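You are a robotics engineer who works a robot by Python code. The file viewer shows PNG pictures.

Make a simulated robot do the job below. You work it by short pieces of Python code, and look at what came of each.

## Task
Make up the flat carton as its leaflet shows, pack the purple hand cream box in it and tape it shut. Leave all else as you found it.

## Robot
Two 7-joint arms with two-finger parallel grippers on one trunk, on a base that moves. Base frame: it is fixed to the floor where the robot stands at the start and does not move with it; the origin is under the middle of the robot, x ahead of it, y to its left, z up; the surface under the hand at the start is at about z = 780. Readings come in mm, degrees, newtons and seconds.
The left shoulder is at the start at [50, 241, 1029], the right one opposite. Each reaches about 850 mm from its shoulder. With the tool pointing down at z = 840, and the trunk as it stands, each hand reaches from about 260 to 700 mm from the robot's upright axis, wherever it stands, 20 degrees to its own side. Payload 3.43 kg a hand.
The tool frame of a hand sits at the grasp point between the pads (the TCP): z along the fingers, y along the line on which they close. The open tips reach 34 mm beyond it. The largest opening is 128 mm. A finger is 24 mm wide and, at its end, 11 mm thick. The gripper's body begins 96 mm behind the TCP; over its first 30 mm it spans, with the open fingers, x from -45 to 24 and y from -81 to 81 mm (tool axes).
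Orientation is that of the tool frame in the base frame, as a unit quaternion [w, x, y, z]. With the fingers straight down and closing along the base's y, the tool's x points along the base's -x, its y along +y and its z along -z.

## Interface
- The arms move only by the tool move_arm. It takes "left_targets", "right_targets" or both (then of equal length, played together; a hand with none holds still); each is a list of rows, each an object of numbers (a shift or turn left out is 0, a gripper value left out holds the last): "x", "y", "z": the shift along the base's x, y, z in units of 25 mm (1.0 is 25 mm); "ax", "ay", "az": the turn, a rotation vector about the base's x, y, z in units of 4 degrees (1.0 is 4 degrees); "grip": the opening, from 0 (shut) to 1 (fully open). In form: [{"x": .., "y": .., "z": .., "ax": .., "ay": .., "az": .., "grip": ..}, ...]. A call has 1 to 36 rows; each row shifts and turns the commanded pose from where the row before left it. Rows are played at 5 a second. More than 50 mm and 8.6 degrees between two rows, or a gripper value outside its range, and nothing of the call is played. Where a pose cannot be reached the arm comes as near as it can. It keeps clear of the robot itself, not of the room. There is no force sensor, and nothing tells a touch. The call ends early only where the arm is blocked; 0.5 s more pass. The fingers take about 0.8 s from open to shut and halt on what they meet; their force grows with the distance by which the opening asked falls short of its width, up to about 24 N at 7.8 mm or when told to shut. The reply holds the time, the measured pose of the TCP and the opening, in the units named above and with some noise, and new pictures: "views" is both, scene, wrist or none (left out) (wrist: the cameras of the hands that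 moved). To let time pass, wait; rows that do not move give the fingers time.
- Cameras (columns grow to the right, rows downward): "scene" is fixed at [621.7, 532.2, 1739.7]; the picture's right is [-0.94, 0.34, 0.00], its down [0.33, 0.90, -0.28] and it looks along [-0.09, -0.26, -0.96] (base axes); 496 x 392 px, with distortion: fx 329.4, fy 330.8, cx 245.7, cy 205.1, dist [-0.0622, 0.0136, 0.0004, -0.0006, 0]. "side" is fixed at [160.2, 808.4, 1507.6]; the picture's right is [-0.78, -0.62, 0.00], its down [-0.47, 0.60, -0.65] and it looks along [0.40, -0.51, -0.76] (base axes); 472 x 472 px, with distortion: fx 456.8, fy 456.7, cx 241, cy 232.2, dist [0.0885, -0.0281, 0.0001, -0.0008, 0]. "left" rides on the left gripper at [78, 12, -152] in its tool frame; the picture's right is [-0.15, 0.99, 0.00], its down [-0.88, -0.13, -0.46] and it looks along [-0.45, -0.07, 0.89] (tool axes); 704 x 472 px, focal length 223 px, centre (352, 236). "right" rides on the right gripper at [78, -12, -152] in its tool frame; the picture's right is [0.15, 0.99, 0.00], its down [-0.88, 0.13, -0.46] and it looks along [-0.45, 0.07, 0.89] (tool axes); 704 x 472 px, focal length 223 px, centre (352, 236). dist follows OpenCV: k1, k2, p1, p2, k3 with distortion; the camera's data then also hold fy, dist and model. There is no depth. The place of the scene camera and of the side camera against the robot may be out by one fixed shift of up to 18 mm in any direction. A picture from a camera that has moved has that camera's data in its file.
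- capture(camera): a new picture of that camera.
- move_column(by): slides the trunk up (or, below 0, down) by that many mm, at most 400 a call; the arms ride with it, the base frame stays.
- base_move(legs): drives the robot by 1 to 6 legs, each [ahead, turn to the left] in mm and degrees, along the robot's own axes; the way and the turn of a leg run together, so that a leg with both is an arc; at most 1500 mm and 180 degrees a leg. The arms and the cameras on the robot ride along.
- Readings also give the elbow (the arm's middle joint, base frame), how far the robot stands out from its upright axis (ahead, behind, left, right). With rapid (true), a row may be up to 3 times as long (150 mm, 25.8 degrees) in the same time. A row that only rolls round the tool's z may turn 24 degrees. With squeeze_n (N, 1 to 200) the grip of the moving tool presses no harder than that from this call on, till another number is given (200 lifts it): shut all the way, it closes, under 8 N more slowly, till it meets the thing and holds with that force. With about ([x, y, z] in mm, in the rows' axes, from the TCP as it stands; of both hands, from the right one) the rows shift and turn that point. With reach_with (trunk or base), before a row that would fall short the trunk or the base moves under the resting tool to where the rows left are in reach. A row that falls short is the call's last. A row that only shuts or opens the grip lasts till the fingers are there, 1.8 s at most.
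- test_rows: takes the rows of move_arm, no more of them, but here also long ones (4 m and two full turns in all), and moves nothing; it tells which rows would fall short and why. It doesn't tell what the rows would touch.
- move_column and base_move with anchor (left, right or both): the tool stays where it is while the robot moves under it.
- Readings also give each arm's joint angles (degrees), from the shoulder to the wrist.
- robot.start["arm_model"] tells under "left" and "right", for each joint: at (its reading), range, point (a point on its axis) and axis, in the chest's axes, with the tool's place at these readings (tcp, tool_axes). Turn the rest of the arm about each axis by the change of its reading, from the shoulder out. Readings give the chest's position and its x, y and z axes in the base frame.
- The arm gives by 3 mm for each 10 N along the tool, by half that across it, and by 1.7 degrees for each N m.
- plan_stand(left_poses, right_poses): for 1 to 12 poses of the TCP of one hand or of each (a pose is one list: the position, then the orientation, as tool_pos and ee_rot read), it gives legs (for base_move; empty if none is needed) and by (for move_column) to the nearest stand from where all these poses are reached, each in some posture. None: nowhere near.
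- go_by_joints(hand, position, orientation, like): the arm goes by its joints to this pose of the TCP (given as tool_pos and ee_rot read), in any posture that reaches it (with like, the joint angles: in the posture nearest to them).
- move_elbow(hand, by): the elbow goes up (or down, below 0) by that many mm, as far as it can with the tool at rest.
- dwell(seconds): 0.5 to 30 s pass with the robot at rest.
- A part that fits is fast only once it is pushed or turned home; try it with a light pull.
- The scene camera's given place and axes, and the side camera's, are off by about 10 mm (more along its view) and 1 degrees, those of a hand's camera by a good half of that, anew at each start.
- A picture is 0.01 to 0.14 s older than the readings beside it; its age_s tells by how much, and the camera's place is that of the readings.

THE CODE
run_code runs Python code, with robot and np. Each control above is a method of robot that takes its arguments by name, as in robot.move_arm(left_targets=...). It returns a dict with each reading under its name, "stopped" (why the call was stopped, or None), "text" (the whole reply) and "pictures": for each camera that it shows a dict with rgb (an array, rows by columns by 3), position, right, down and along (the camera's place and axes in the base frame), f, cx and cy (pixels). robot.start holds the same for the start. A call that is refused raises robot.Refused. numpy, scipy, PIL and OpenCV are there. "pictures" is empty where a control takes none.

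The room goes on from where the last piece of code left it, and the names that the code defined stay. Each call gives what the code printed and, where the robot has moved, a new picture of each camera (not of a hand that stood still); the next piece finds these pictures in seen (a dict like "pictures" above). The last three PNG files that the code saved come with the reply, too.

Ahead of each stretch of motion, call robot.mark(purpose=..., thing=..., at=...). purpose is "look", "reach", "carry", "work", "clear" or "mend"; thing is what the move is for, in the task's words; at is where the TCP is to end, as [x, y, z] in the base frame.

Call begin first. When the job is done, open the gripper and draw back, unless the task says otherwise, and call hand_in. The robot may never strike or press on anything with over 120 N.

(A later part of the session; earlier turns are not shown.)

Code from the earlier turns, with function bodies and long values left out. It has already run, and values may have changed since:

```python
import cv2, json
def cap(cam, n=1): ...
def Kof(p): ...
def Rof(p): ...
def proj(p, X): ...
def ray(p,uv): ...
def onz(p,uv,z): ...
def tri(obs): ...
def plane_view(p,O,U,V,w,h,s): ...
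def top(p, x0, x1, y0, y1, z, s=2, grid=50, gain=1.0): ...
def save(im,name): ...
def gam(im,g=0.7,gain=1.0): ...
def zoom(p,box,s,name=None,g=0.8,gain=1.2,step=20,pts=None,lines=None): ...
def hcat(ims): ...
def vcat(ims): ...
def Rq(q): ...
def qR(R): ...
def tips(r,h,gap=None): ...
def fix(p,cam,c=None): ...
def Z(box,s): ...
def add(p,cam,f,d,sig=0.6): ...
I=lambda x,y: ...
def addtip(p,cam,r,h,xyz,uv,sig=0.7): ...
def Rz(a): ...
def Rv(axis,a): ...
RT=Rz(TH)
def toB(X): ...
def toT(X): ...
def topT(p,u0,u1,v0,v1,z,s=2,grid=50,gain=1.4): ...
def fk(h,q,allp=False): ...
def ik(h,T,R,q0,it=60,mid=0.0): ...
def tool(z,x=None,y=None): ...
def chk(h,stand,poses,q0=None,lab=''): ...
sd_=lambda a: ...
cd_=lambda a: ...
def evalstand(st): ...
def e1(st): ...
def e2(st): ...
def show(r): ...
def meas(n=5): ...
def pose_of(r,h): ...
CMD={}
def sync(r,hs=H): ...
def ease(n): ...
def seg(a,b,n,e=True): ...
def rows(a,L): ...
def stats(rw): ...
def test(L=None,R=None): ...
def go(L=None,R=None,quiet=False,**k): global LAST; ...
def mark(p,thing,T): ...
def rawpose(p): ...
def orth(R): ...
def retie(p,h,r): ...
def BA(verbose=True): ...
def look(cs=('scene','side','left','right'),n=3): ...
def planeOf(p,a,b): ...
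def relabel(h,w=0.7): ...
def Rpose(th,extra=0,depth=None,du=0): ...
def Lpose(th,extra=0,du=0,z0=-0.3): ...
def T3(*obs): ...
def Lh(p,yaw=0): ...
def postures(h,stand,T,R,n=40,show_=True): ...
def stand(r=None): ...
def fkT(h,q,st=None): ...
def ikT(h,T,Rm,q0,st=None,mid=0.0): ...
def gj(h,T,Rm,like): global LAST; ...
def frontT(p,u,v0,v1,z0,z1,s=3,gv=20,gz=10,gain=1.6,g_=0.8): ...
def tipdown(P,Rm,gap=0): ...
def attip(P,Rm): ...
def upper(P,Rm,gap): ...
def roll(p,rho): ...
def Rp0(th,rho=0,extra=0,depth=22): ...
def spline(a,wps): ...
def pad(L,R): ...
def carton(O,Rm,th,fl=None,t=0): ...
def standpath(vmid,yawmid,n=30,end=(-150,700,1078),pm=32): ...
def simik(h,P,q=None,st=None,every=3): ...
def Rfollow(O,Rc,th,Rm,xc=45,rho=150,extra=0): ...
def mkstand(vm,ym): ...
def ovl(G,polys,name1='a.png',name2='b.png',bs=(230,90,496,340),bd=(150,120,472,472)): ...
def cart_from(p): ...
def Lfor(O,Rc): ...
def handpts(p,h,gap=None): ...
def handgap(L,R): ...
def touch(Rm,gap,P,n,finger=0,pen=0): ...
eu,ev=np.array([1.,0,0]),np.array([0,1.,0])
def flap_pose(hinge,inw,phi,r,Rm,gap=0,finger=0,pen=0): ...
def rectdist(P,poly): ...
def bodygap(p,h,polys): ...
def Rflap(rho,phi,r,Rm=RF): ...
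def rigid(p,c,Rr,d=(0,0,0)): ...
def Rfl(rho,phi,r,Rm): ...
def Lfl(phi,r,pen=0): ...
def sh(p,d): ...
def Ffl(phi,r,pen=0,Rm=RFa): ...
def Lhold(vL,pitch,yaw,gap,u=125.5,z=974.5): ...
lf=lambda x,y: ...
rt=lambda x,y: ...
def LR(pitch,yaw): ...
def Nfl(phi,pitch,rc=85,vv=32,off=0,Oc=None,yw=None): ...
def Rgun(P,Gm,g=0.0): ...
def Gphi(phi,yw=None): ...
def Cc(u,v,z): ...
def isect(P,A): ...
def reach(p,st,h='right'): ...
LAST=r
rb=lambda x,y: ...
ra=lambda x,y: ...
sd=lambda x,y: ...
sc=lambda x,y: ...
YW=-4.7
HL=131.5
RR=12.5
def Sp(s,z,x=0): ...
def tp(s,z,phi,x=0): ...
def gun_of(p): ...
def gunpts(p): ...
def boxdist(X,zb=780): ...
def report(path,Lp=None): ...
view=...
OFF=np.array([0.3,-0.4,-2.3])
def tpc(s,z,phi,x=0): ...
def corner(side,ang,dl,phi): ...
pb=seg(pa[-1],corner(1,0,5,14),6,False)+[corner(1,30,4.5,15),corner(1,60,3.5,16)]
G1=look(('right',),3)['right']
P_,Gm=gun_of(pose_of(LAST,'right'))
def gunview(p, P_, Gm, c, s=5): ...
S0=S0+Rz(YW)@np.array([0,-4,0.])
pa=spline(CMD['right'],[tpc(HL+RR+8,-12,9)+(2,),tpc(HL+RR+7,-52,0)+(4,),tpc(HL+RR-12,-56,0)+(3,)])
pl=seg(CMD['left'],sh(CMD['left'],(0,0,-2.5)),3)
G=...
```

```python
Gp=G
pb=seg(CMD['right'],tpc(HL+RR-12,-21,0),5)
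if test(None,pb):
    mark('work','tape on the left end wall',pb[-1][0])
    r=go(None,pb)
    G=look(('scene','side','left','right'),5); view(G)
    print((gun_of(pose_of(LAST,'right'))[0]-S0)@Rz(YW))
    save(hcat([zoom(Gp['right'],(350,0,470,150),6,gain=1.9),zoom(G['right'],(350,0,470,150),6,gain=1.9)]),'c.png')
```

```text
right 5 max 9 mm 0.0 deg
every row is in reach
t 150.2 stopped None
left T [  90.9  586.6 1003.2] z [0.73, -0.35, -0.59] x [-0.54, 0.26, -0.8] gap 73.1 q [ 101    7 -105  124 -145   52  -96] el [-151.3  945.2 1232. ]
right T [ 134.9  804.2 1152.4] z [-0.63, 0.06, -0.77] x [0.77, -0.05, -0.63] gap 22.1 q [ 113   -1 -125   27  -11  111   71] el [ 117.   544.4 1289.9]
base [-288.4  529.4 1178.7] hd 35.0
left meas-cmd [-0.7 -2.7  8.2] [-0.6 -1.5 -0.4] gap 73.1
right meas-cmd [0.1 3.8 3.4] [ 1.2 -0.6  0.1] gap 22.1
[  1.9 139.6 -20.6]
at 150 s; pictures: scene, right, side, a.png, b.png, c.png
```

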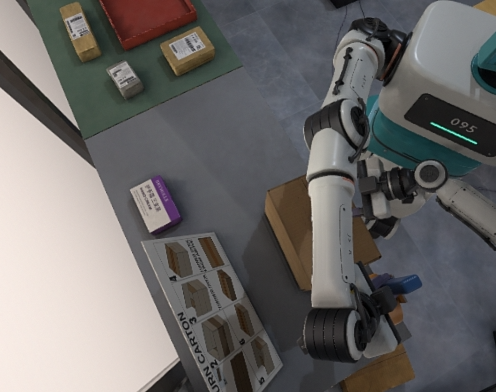

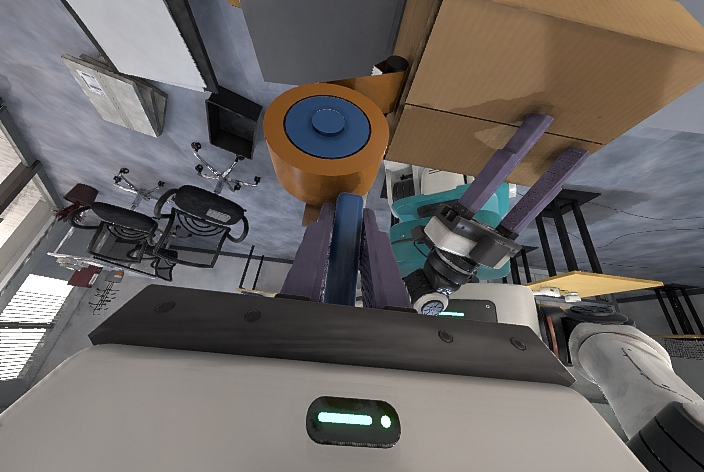

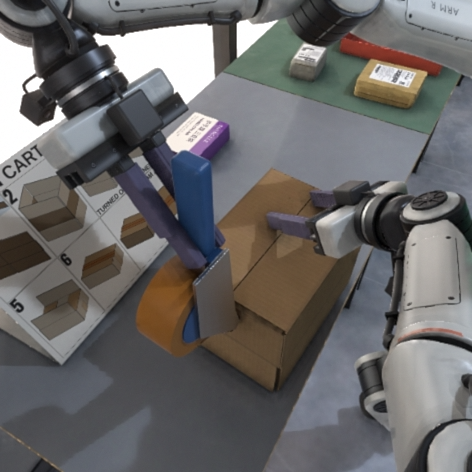

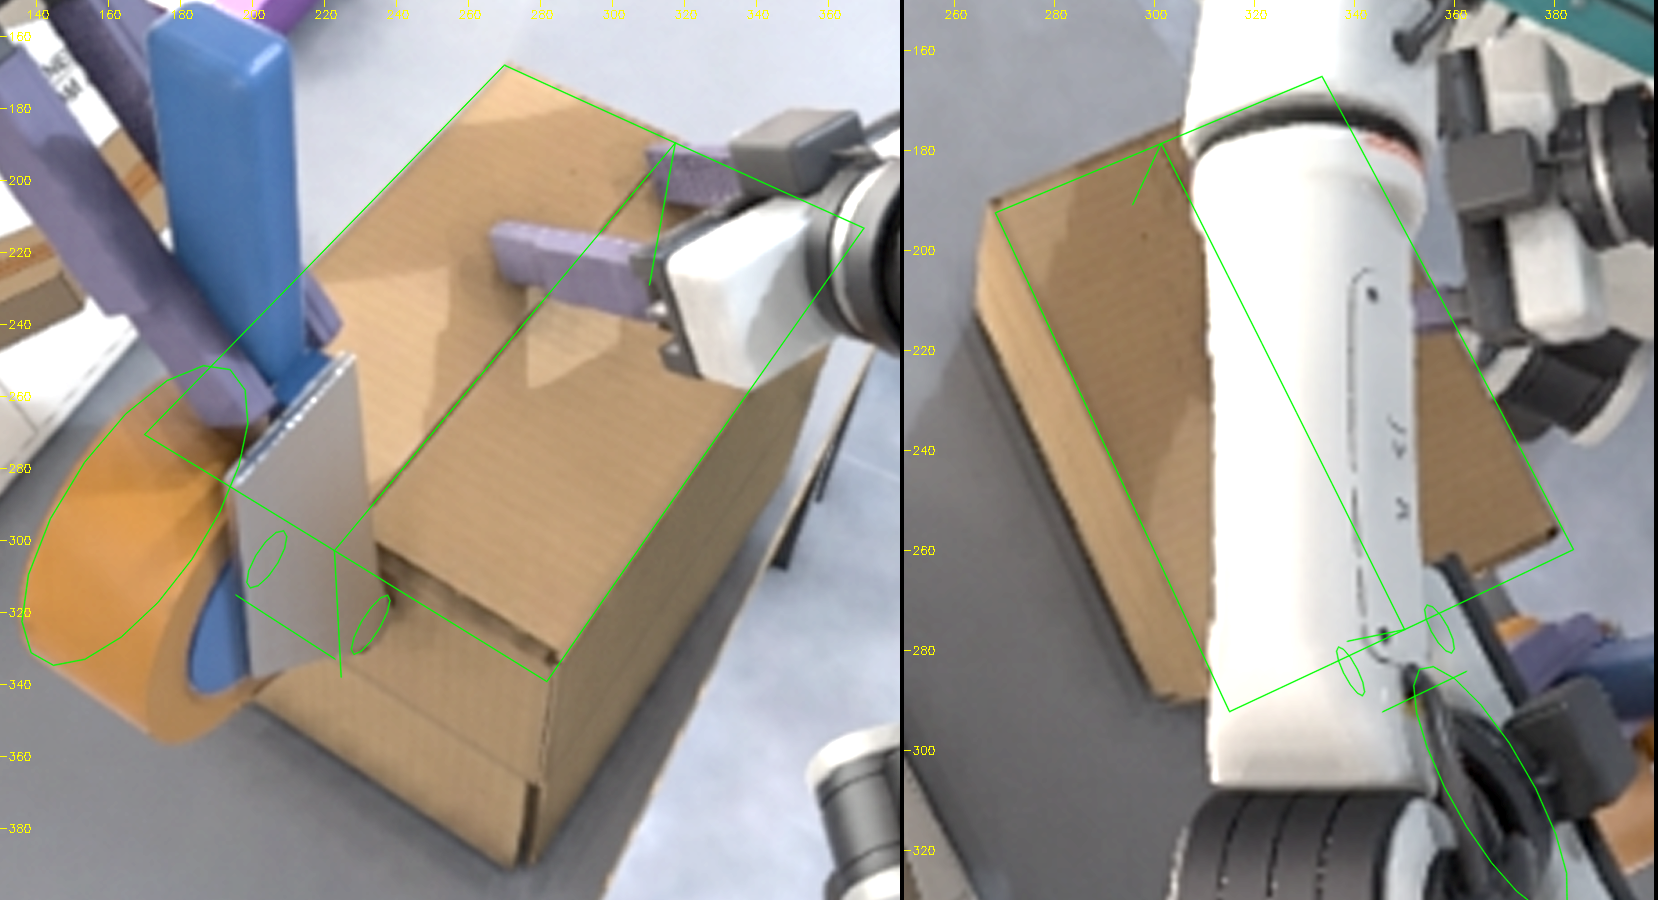

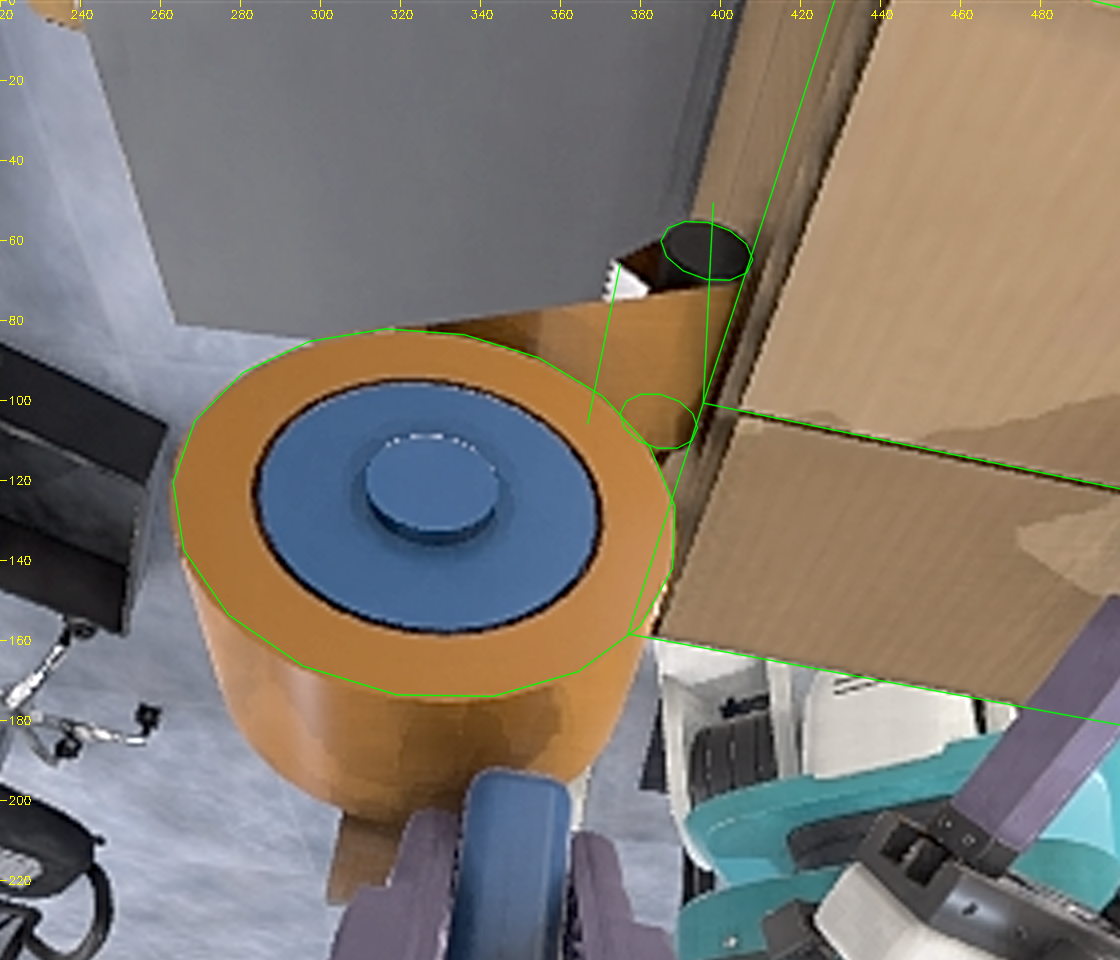

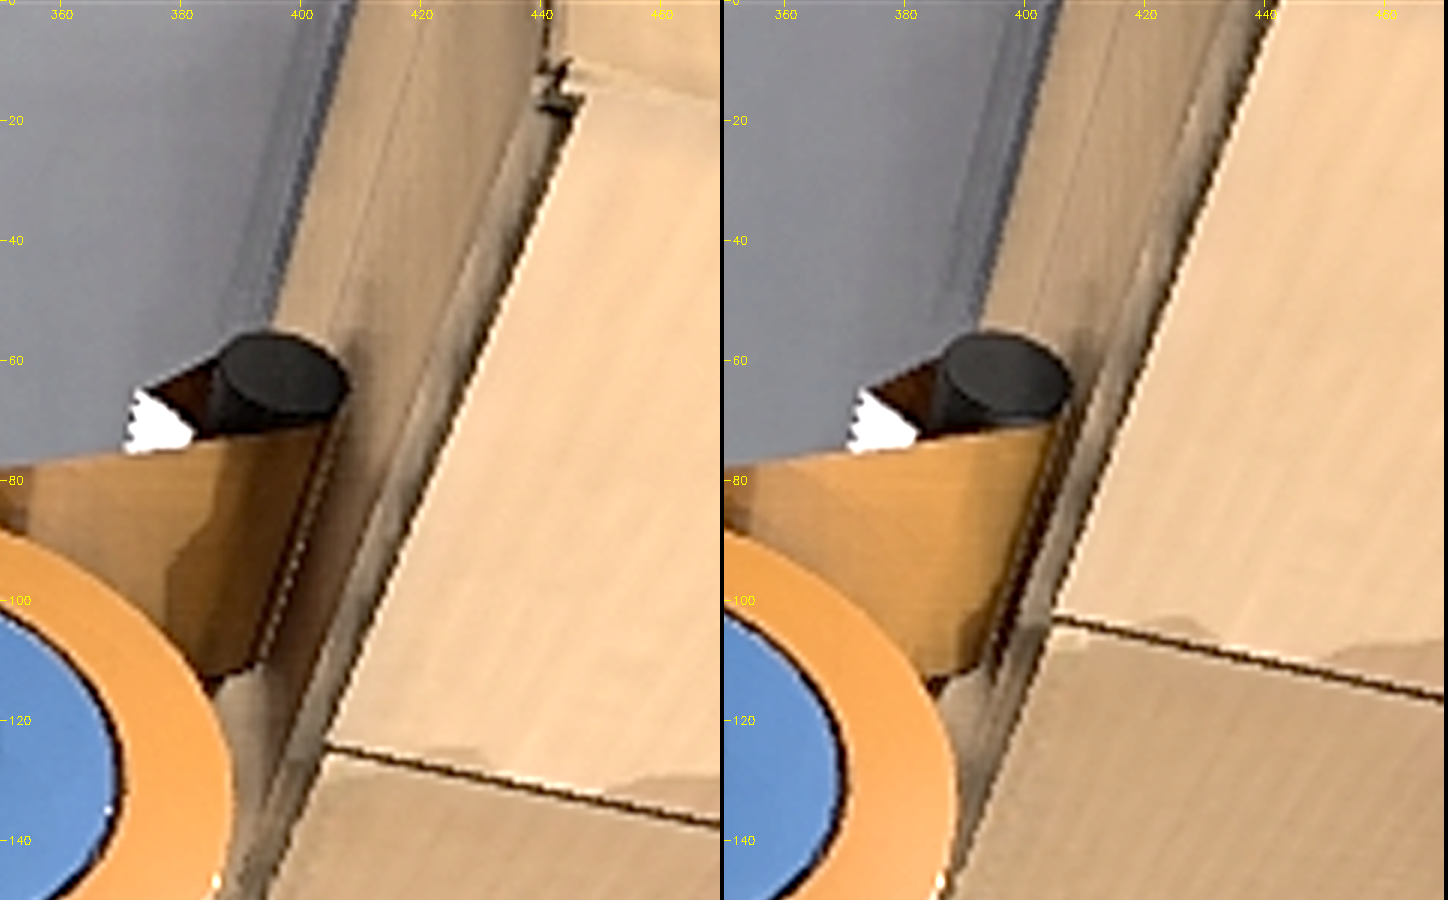

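```python
S0=S0+Rz(YW)@np.array([0,-4,0.])
pl=seg(CMD['left'],sh(CMD['left'],(0,0,-8)),4)
pa=spline(CMD['right'],[tpc(HL+RR+2,-36,2)+(2,),tpc(HL+RR+1,-55,2)+(2,),tpc(HL+RR-17,-56,1)+(4,)])
if test(pl,pa):
    mark('mend','tape on the left end wall',pa[-1][0])
    r=go(pl,pa)
    Gp=G=look(('scene','side','left','right'),4); view(G)
    print((gun_of(pose_of(LAST,'right'))[0]-S0)@Rz(YW))
```

```text
left 8 max 2 mm 0.0 deg
right 8 max 11 mm 1.1 deg
every row is in reach
t 152.3 stopped None
left T [  90.   585.5 1002.3] z [0.74, -0.35, -0.58] x [-0.52, 0.25, -0.82] gap 73.1 q [ 100    8 -105  124 -148   52  -96] el [-148.2  951.3 1223.7]
right T [ 133.1  792.4 1119.3] z [-0.63, 0.1, -0.77] x [0.77, -0.02, -0.63] gap 22.2 q [ 115    7 -124   45  -13   99   70] el [ 133.8  505.6 1297.8]
base [-288.4  529.4 1179. ] hd 35.0
left meas-cmd [-1.6 -3.8 15.3] [-1.1 -2.7 -0.5] gap 73.1
right meas-cmd [-0.6  4.4  4.8] [ 2.9 -0.4 -0.1] gap 22.2
[  0.1 141.2 -54.7]
at 152 s; pictures: scene, right, side, a.png, b.png
```

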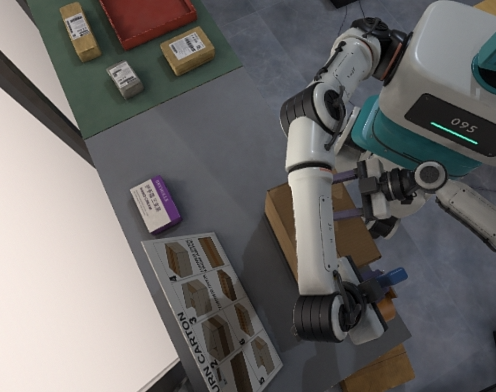

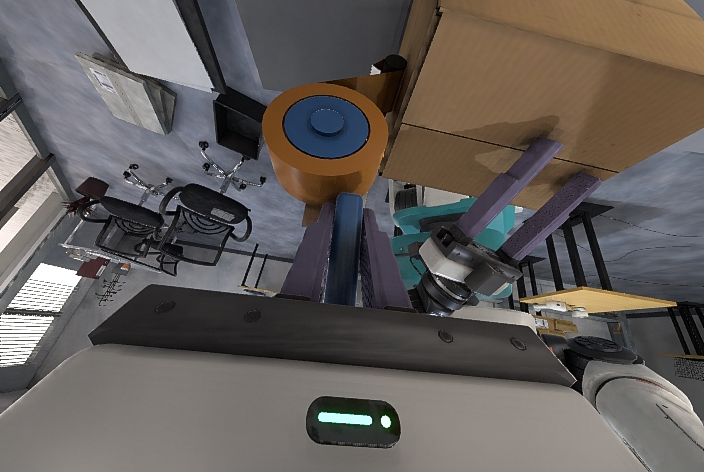

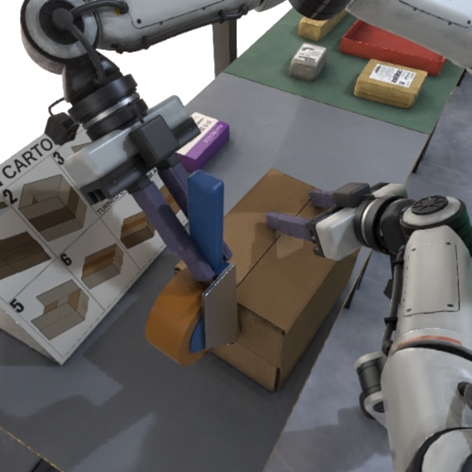

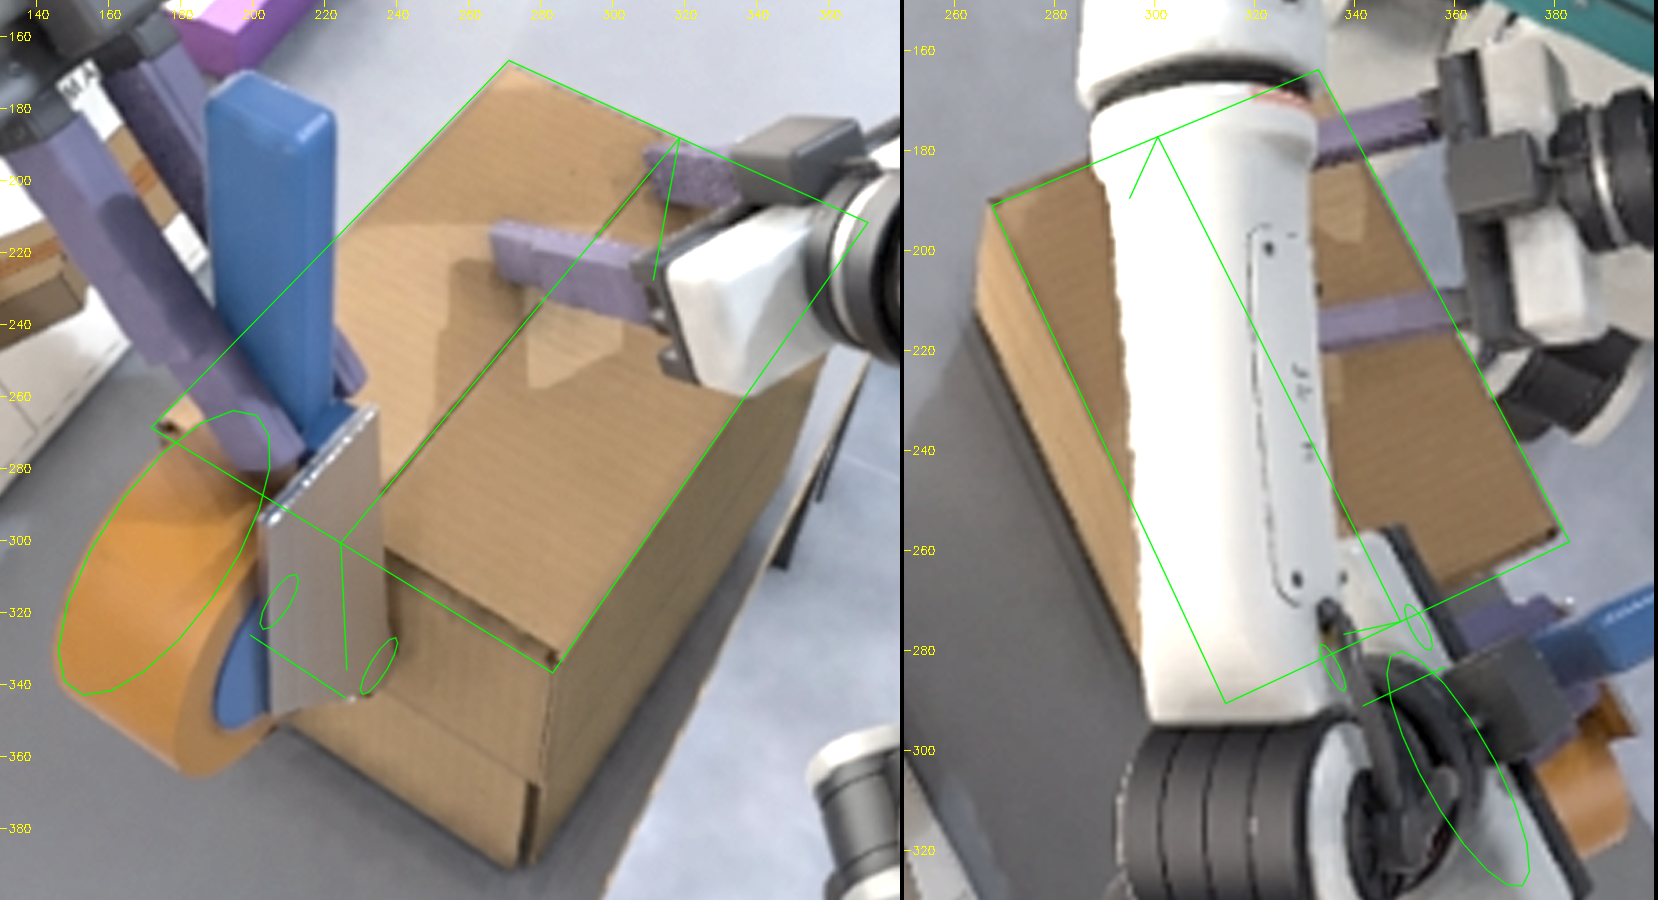

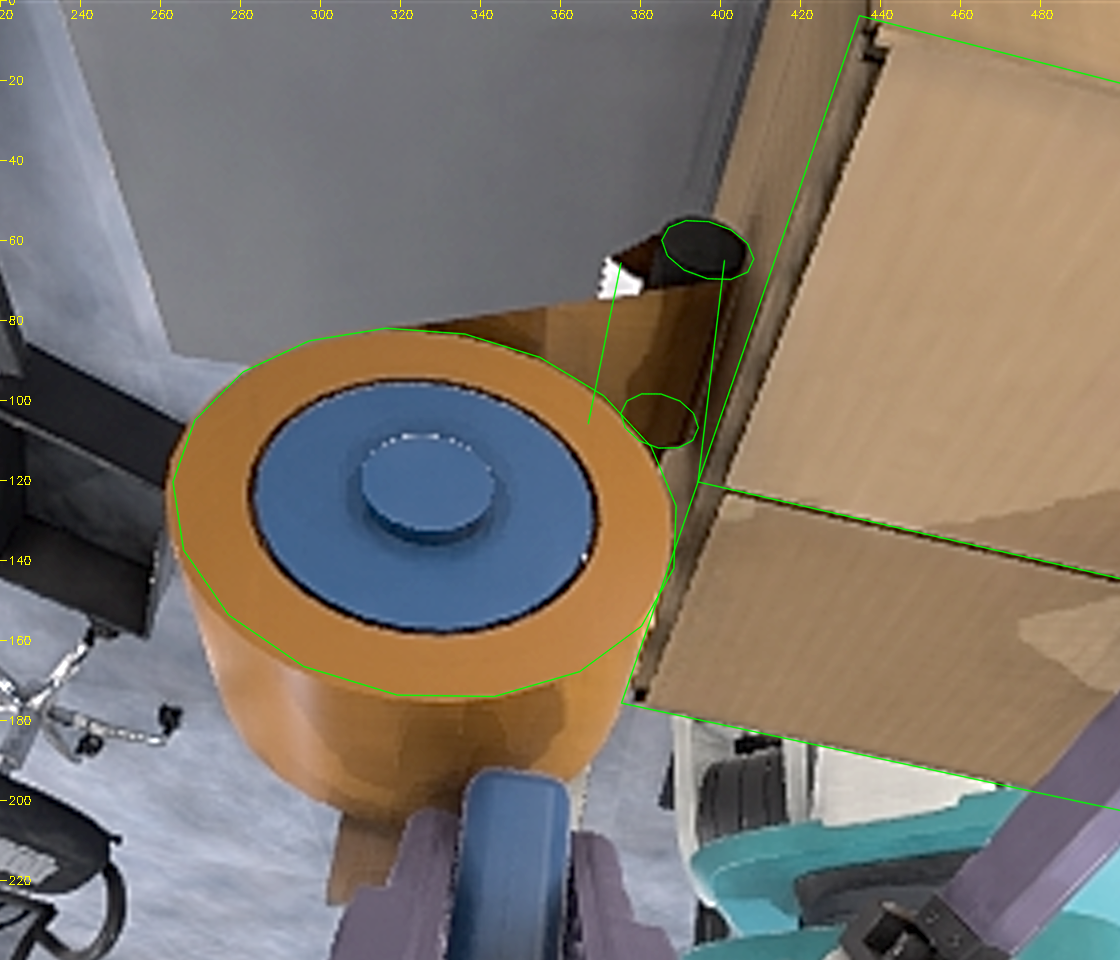

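```python
pb=seg(CMD['right'],tpc(HL+RR-17,-14,2),6)
if test(None,pb):
    mark('work','tape on the left end wall',pb[-1][0])
    r=go(None,pb)
    G=look(('scene','side','left','right'),5); view(G)
    print((gun_of(pose_of(LAST,'right'))[0]-S0)@Rz(YW))
    save(hcat([zoom(Gp['right'],(350,0,470,150),6,gain=1.9),zoom(G['right'],(350,0,470,150),6,gain=1.9)]),'c.png')
```

```text
right 6 max 9 mm 0.2 deg
every row is in reach
t 153.9 stopped None
left T [  90.1  585.5 1002.3] z [0.74, -0.35, -0.58] x [-0.52, 0.25, -0.82] gap 73.1 q [ 100    8 -105  124 -148   52  -96] el [-148.2  951.3 1223.7]
right T [ 132.2  790.3 1160. ] z [-0.62, 0.11, -0.77] x [0.78, -0.01, -0.63] gap 22.3 q [ 118    6 -123   41  -12  104   72] el [ 132.4  504.2 1313.6]
base [-288.4  529.4 1179. ] hd 35.0
left meas-cmd [-1.5 -3.8 15.3] [-1.1 -2.7 -0.5] gap 73.1
right meas-cmd [-1.2  5.7  3. ] [ 2.4 -0.7 -0.1] gap 22.3
[  0.5 140.8 -14.2]
at 154 s; pictures: scene, right, side, a.png, b.png, c.png
```

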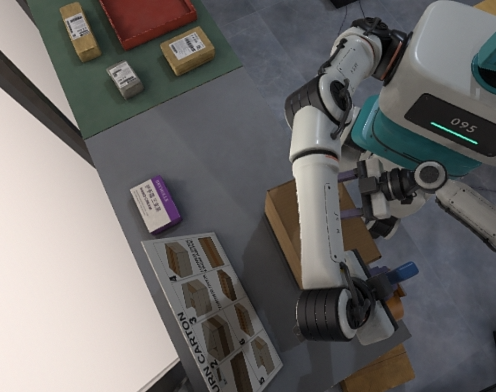

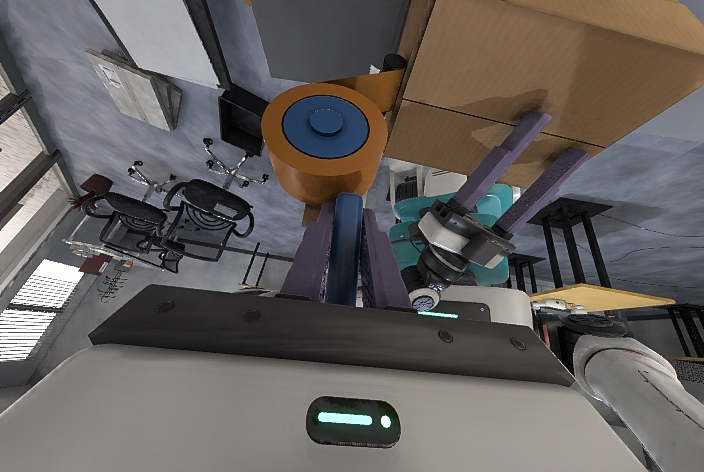

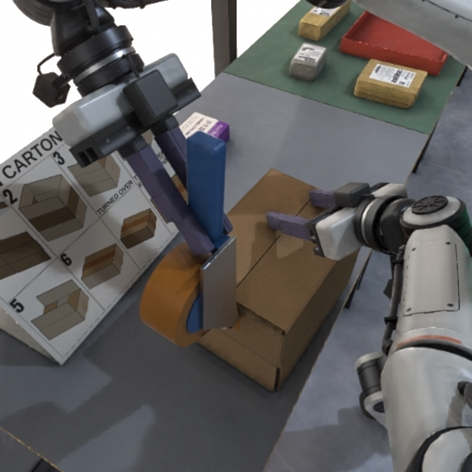

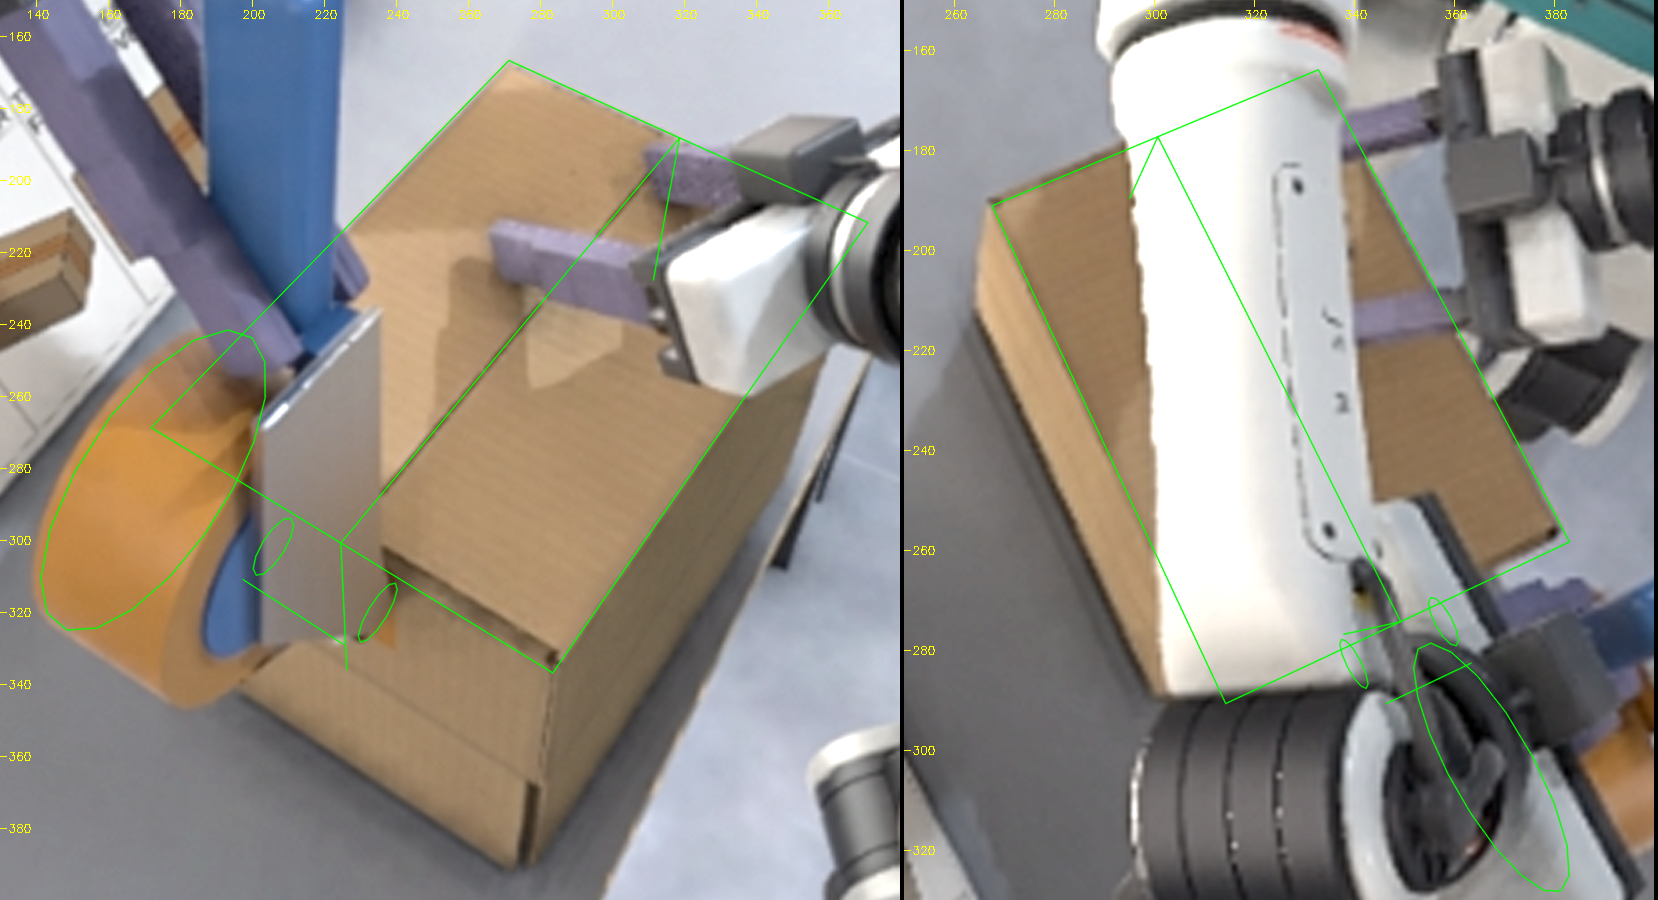

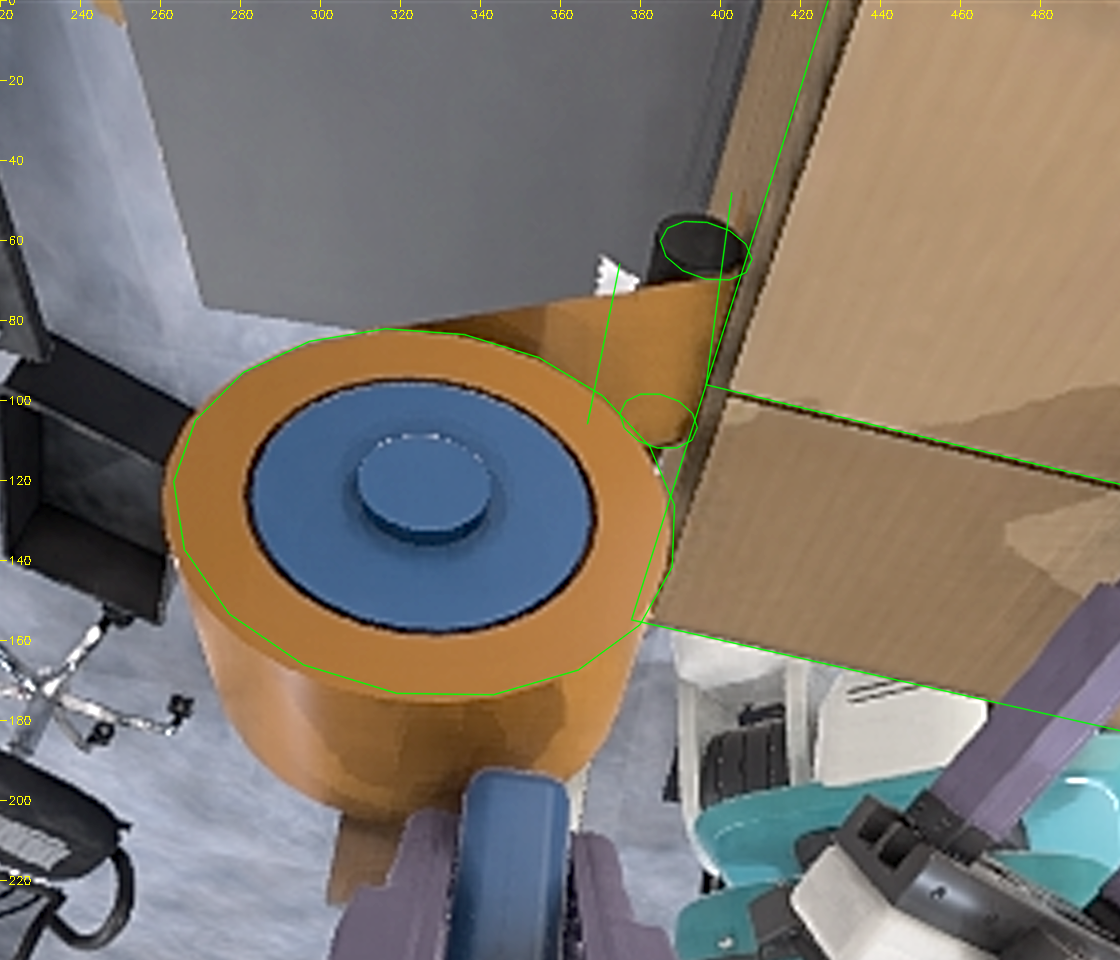

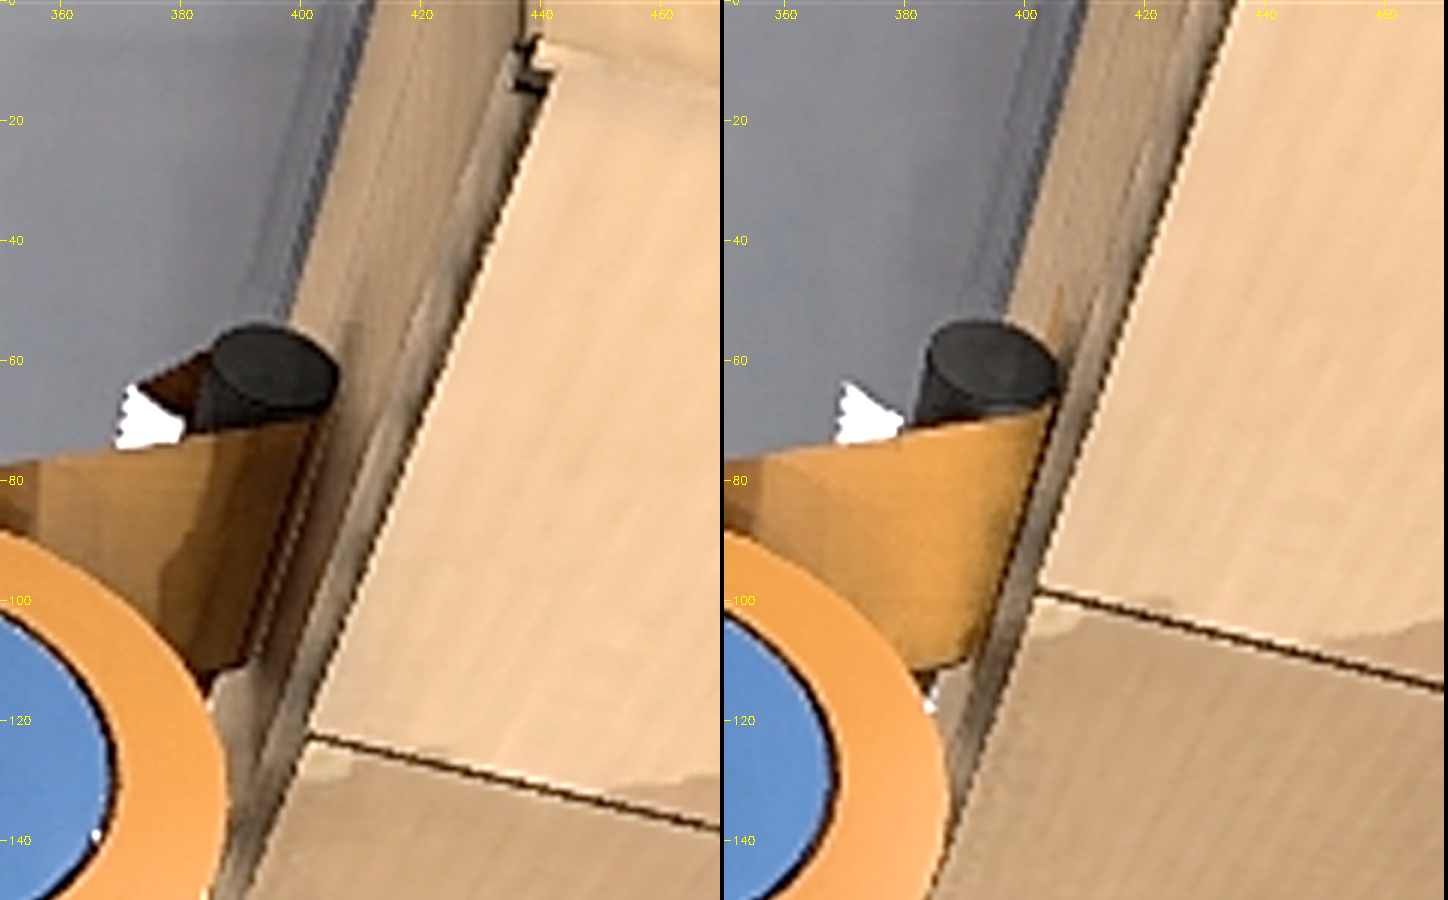

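```python
pb=[tpc(HL-4.7,-6,3),tpc(HL-5,0,4),tpc(HL-6,4,5),tpc(HL-12,5.5,6),tpc(HL-22,5.5,8)]
pb+=seg(pb[-1],tpc(75,5,14),3,False)
report(pb[-1:]+[tpc(45,5,18),tpc(25,5,20),tpc(15,5,20)])
if test(None,pb):
    mark('work','tape along the seam',pb[-1][0])
    r=go(None,pb)
    G=look(('scene','side','left','right'),5); view(G)
    print((gun_of(pose_of(LAST,'right'))[0]-S0)@Rz(YW))
```

```text
0 [119. 709. 977.] box -9 L 12 leaf 277 reach 503
1 [116. 679. 977.] box -10 L 14 leaf 279 reach 469
2 [115. 659. 977.] box -10 L 3 leaf 280 reach 452
3 [114. 649. 977.] box -10 L 6 leaf 281 reach 447
right 8 max 19 mm 2.0 deg
every row is in reach
t 155.9 stopped None
left T [  90.2  585.3 1003.2] z [0.74, -0.35, -0.58] x [-0.52, 0.25, -0.82] gap 73.1 q [ 100    8 -105  124 -148   52  -96] el [-148.2  951.3 1223.7]
right T [ 122.9  692.2 1186.4] z [-0.62, 0.25, -0.74] x [0.78, 0.11, -0.61] gap 22.0 q [ 131   32 -123   77  -14   89   68] el [ 152.3  358.7 1345.4]
base [-288.4  529.4 1177.1] hd 35.0
left meas-cmd [-1.4 -4.  16.2] [-1.1 -2.7 -0.5] gap 73.1
right meas-cmd [-2.8  1.3  9.7] [ 1.3 -0.3 -0.2] gap 22.0
[-1.9 80.3 12.9]
at 156 s; pictures: scene, right, side, a.png, b.png
```

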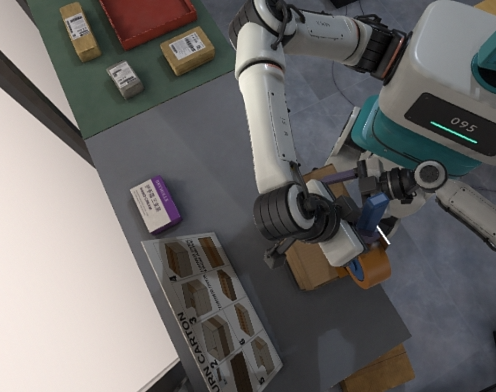

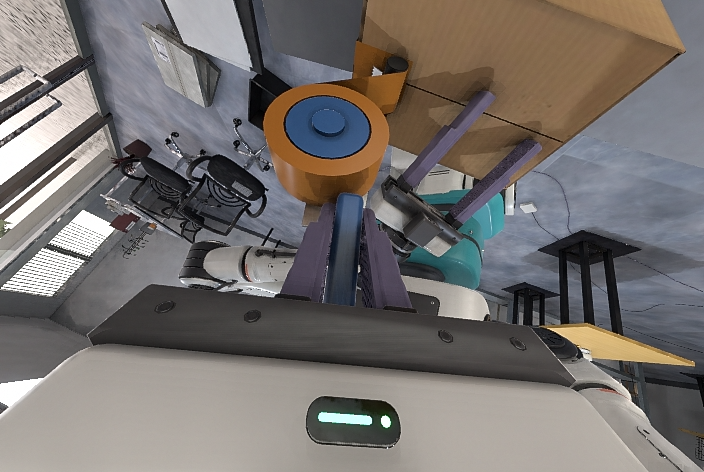

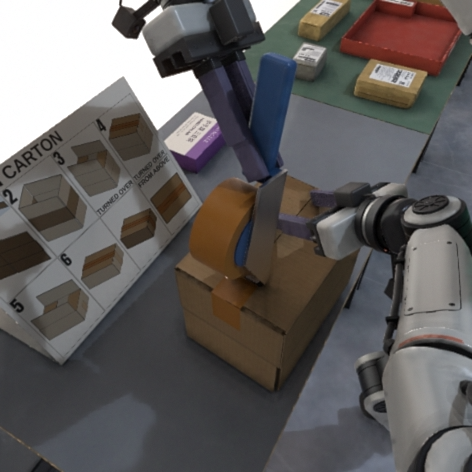

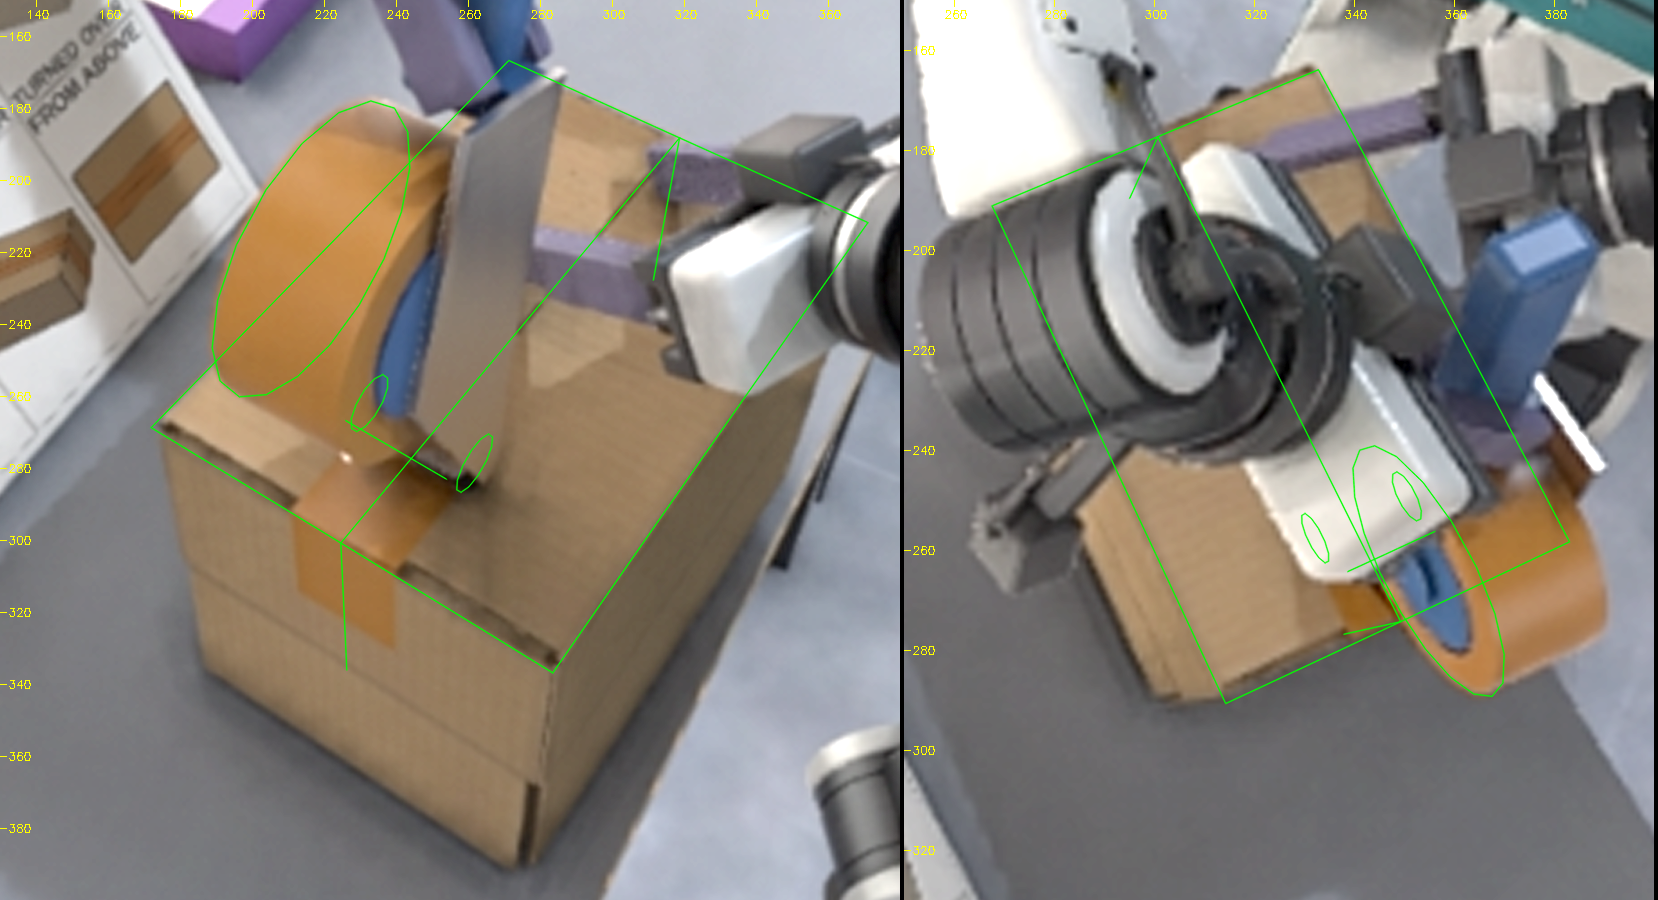

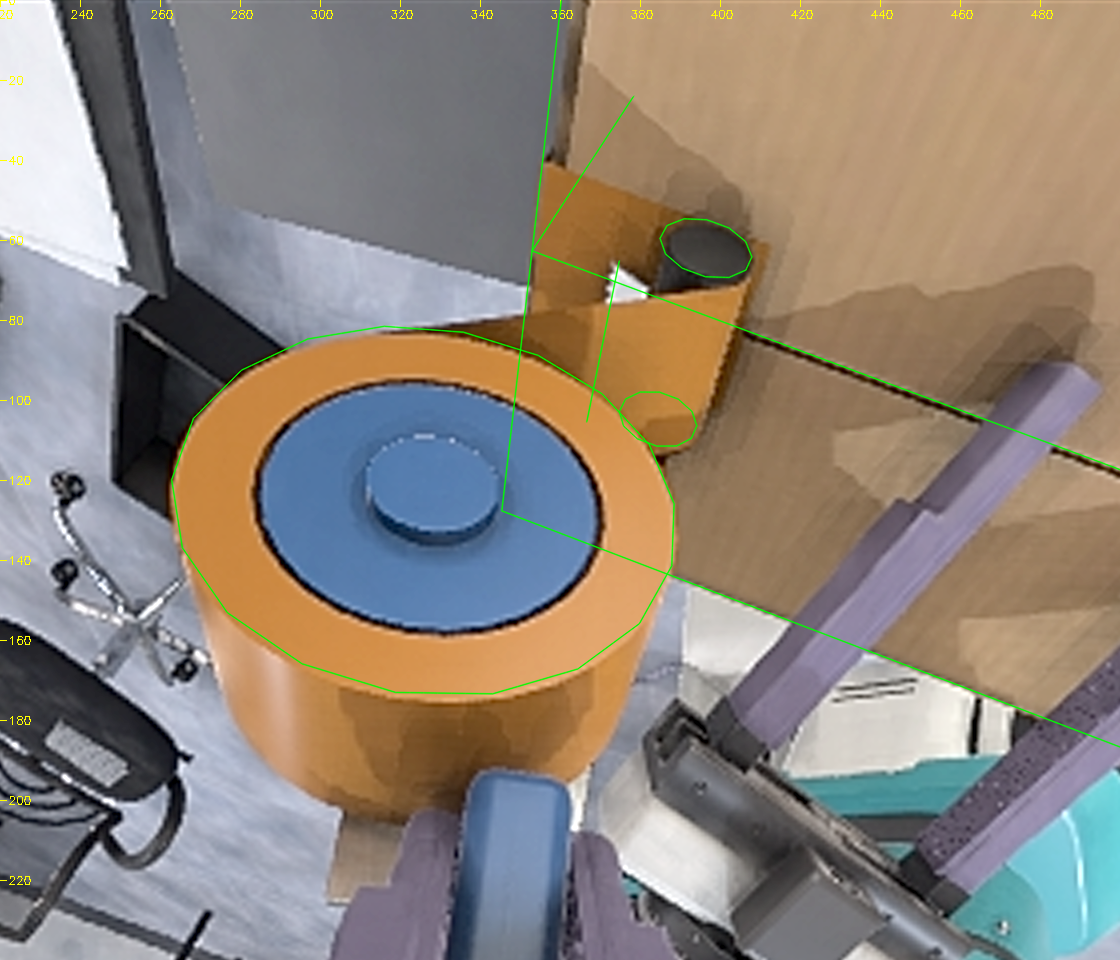

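```python
_hp=handpts
def handpts(p,h,gap=None):
    gap=p[2]*128 if gap is None else gap; P=[]
    for s in (-1,1):
        for z in np.linspace(-96,34,14):
            th=np.interp(z,[-96,-1,0,34],[23,16,12,10])
            for x in (-12,0,12):
                for y in (0,th): P.append([x,s*(gap/2+y),z])
    nf=len(P)
    for x in (-26,0,26):
        for y in np.linspace(-81,81,10):
            for z in (-96,-120,-145): P.append([x,y,z])
    P+=[[-46,y,z] for y in (-22,0,22) for z in (-96,-120,-145)]
    for z,r in ((-165,40),(-190,40),(-215,48),(-240,52),(-270,42)):
        for a in range(0,360,30): P.append([r*cd_(a),r*sd_(a),z])
    sy=12 if h=='left' else -12
    for x in (50,68,86,104):
        for y in (-18,18):
            for z in (-145,-165,-185): P.append([x,sy+y,z])
    return np.array(P,float)@p[1].T+p[0],nf
eu1=Rz(YW)@eu; ev1=Rz(YW)@ev
L0=CMD['left']; Lz=lambda du,dv,z:(np.r_[(L0[0]+eu1*du+ev1*dv)[:2],z],L0[1],L0[2])
pl=spline(L0,[Lz(-4,0,1012)+(2,),Lz(-70,6,1020)+(4,),Lz(-78,80,1020)+(5,),Lz(-40,112,1020)+(3,),Lz(0,114,1010)+(3,),Lz(0,114,985)+(3,)])
pr=seg(CMD['right'],tpc(45,5,16),4,False); pr+=seg(pr[-1],tpc(35,5,17),2,False); pr+=seg(pr[-1],tpc(-62,4.5,23),6,False); pr+=seg(pr[-1],tpc(-75,4.5,24),3)
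report(pr+[pr[-1]]*5,pl); print(test(pl,pr))
```

```text
0 [118. 702. 977.] box -9 L 19 leaf 277 reach 497
1 [118. 694. 977.] box -9 L 23 leaf 278 reach 491
2 [117. 687. 977.] box -9 L 27 leaf 278 reach 485
3 [116. 679. 977.] box -9 L 30 leaf 279 reach 478
4 [116. 674. 977.] box -9 L 37 leaf 279 reach 474
5 [116. 669. 977.] box -9 L 36 leaf 280 reach 469
6 [114. 653. 976.] box -10 L 16 leaf 281 reach 457
7 [113. 637. 976.] box -10 L 22 leaf 282 reach 446
8 [112. 621. 976.] box -10 L 32 leaf 283 reach 435
9 [110. 605. 976.] box -10 L 49 leaf 284 reach 426
10 [109. 589. 976.] box -10 L 53 leaf 285 reach 417
11 [108. 573. 976.] box -10 L 60 leaf 285 reach 410
12 [107. 569. 976.] box -10 L 58 leaf 285 reach 408
13 [107. 563. 976.] box -10 L 57 leaf 286 reach 406
14 [106. 560. 976.] box -10 L 56 leaf 286 reach 404
15 [106. 560. 976.] box -10 L 52 leaf 286 reach 404
16 [106. 560. 976.] box -10 L 53 leaf 286 reach 404
17 [106. 560. 976.] box -10 L 58 leaf 286 reach 404
18 [106. 560. 976.] box -10 L 65 leaf 286 reach 404
19 [106. 560. 976.] box -10 L 69 leaf 286 reach 404
left 20 max 22 mm 0.0 deg
right 20 max 20 mm 1.0 deg
every row is in reach
True
at 156 s; pictures: scene, side
```

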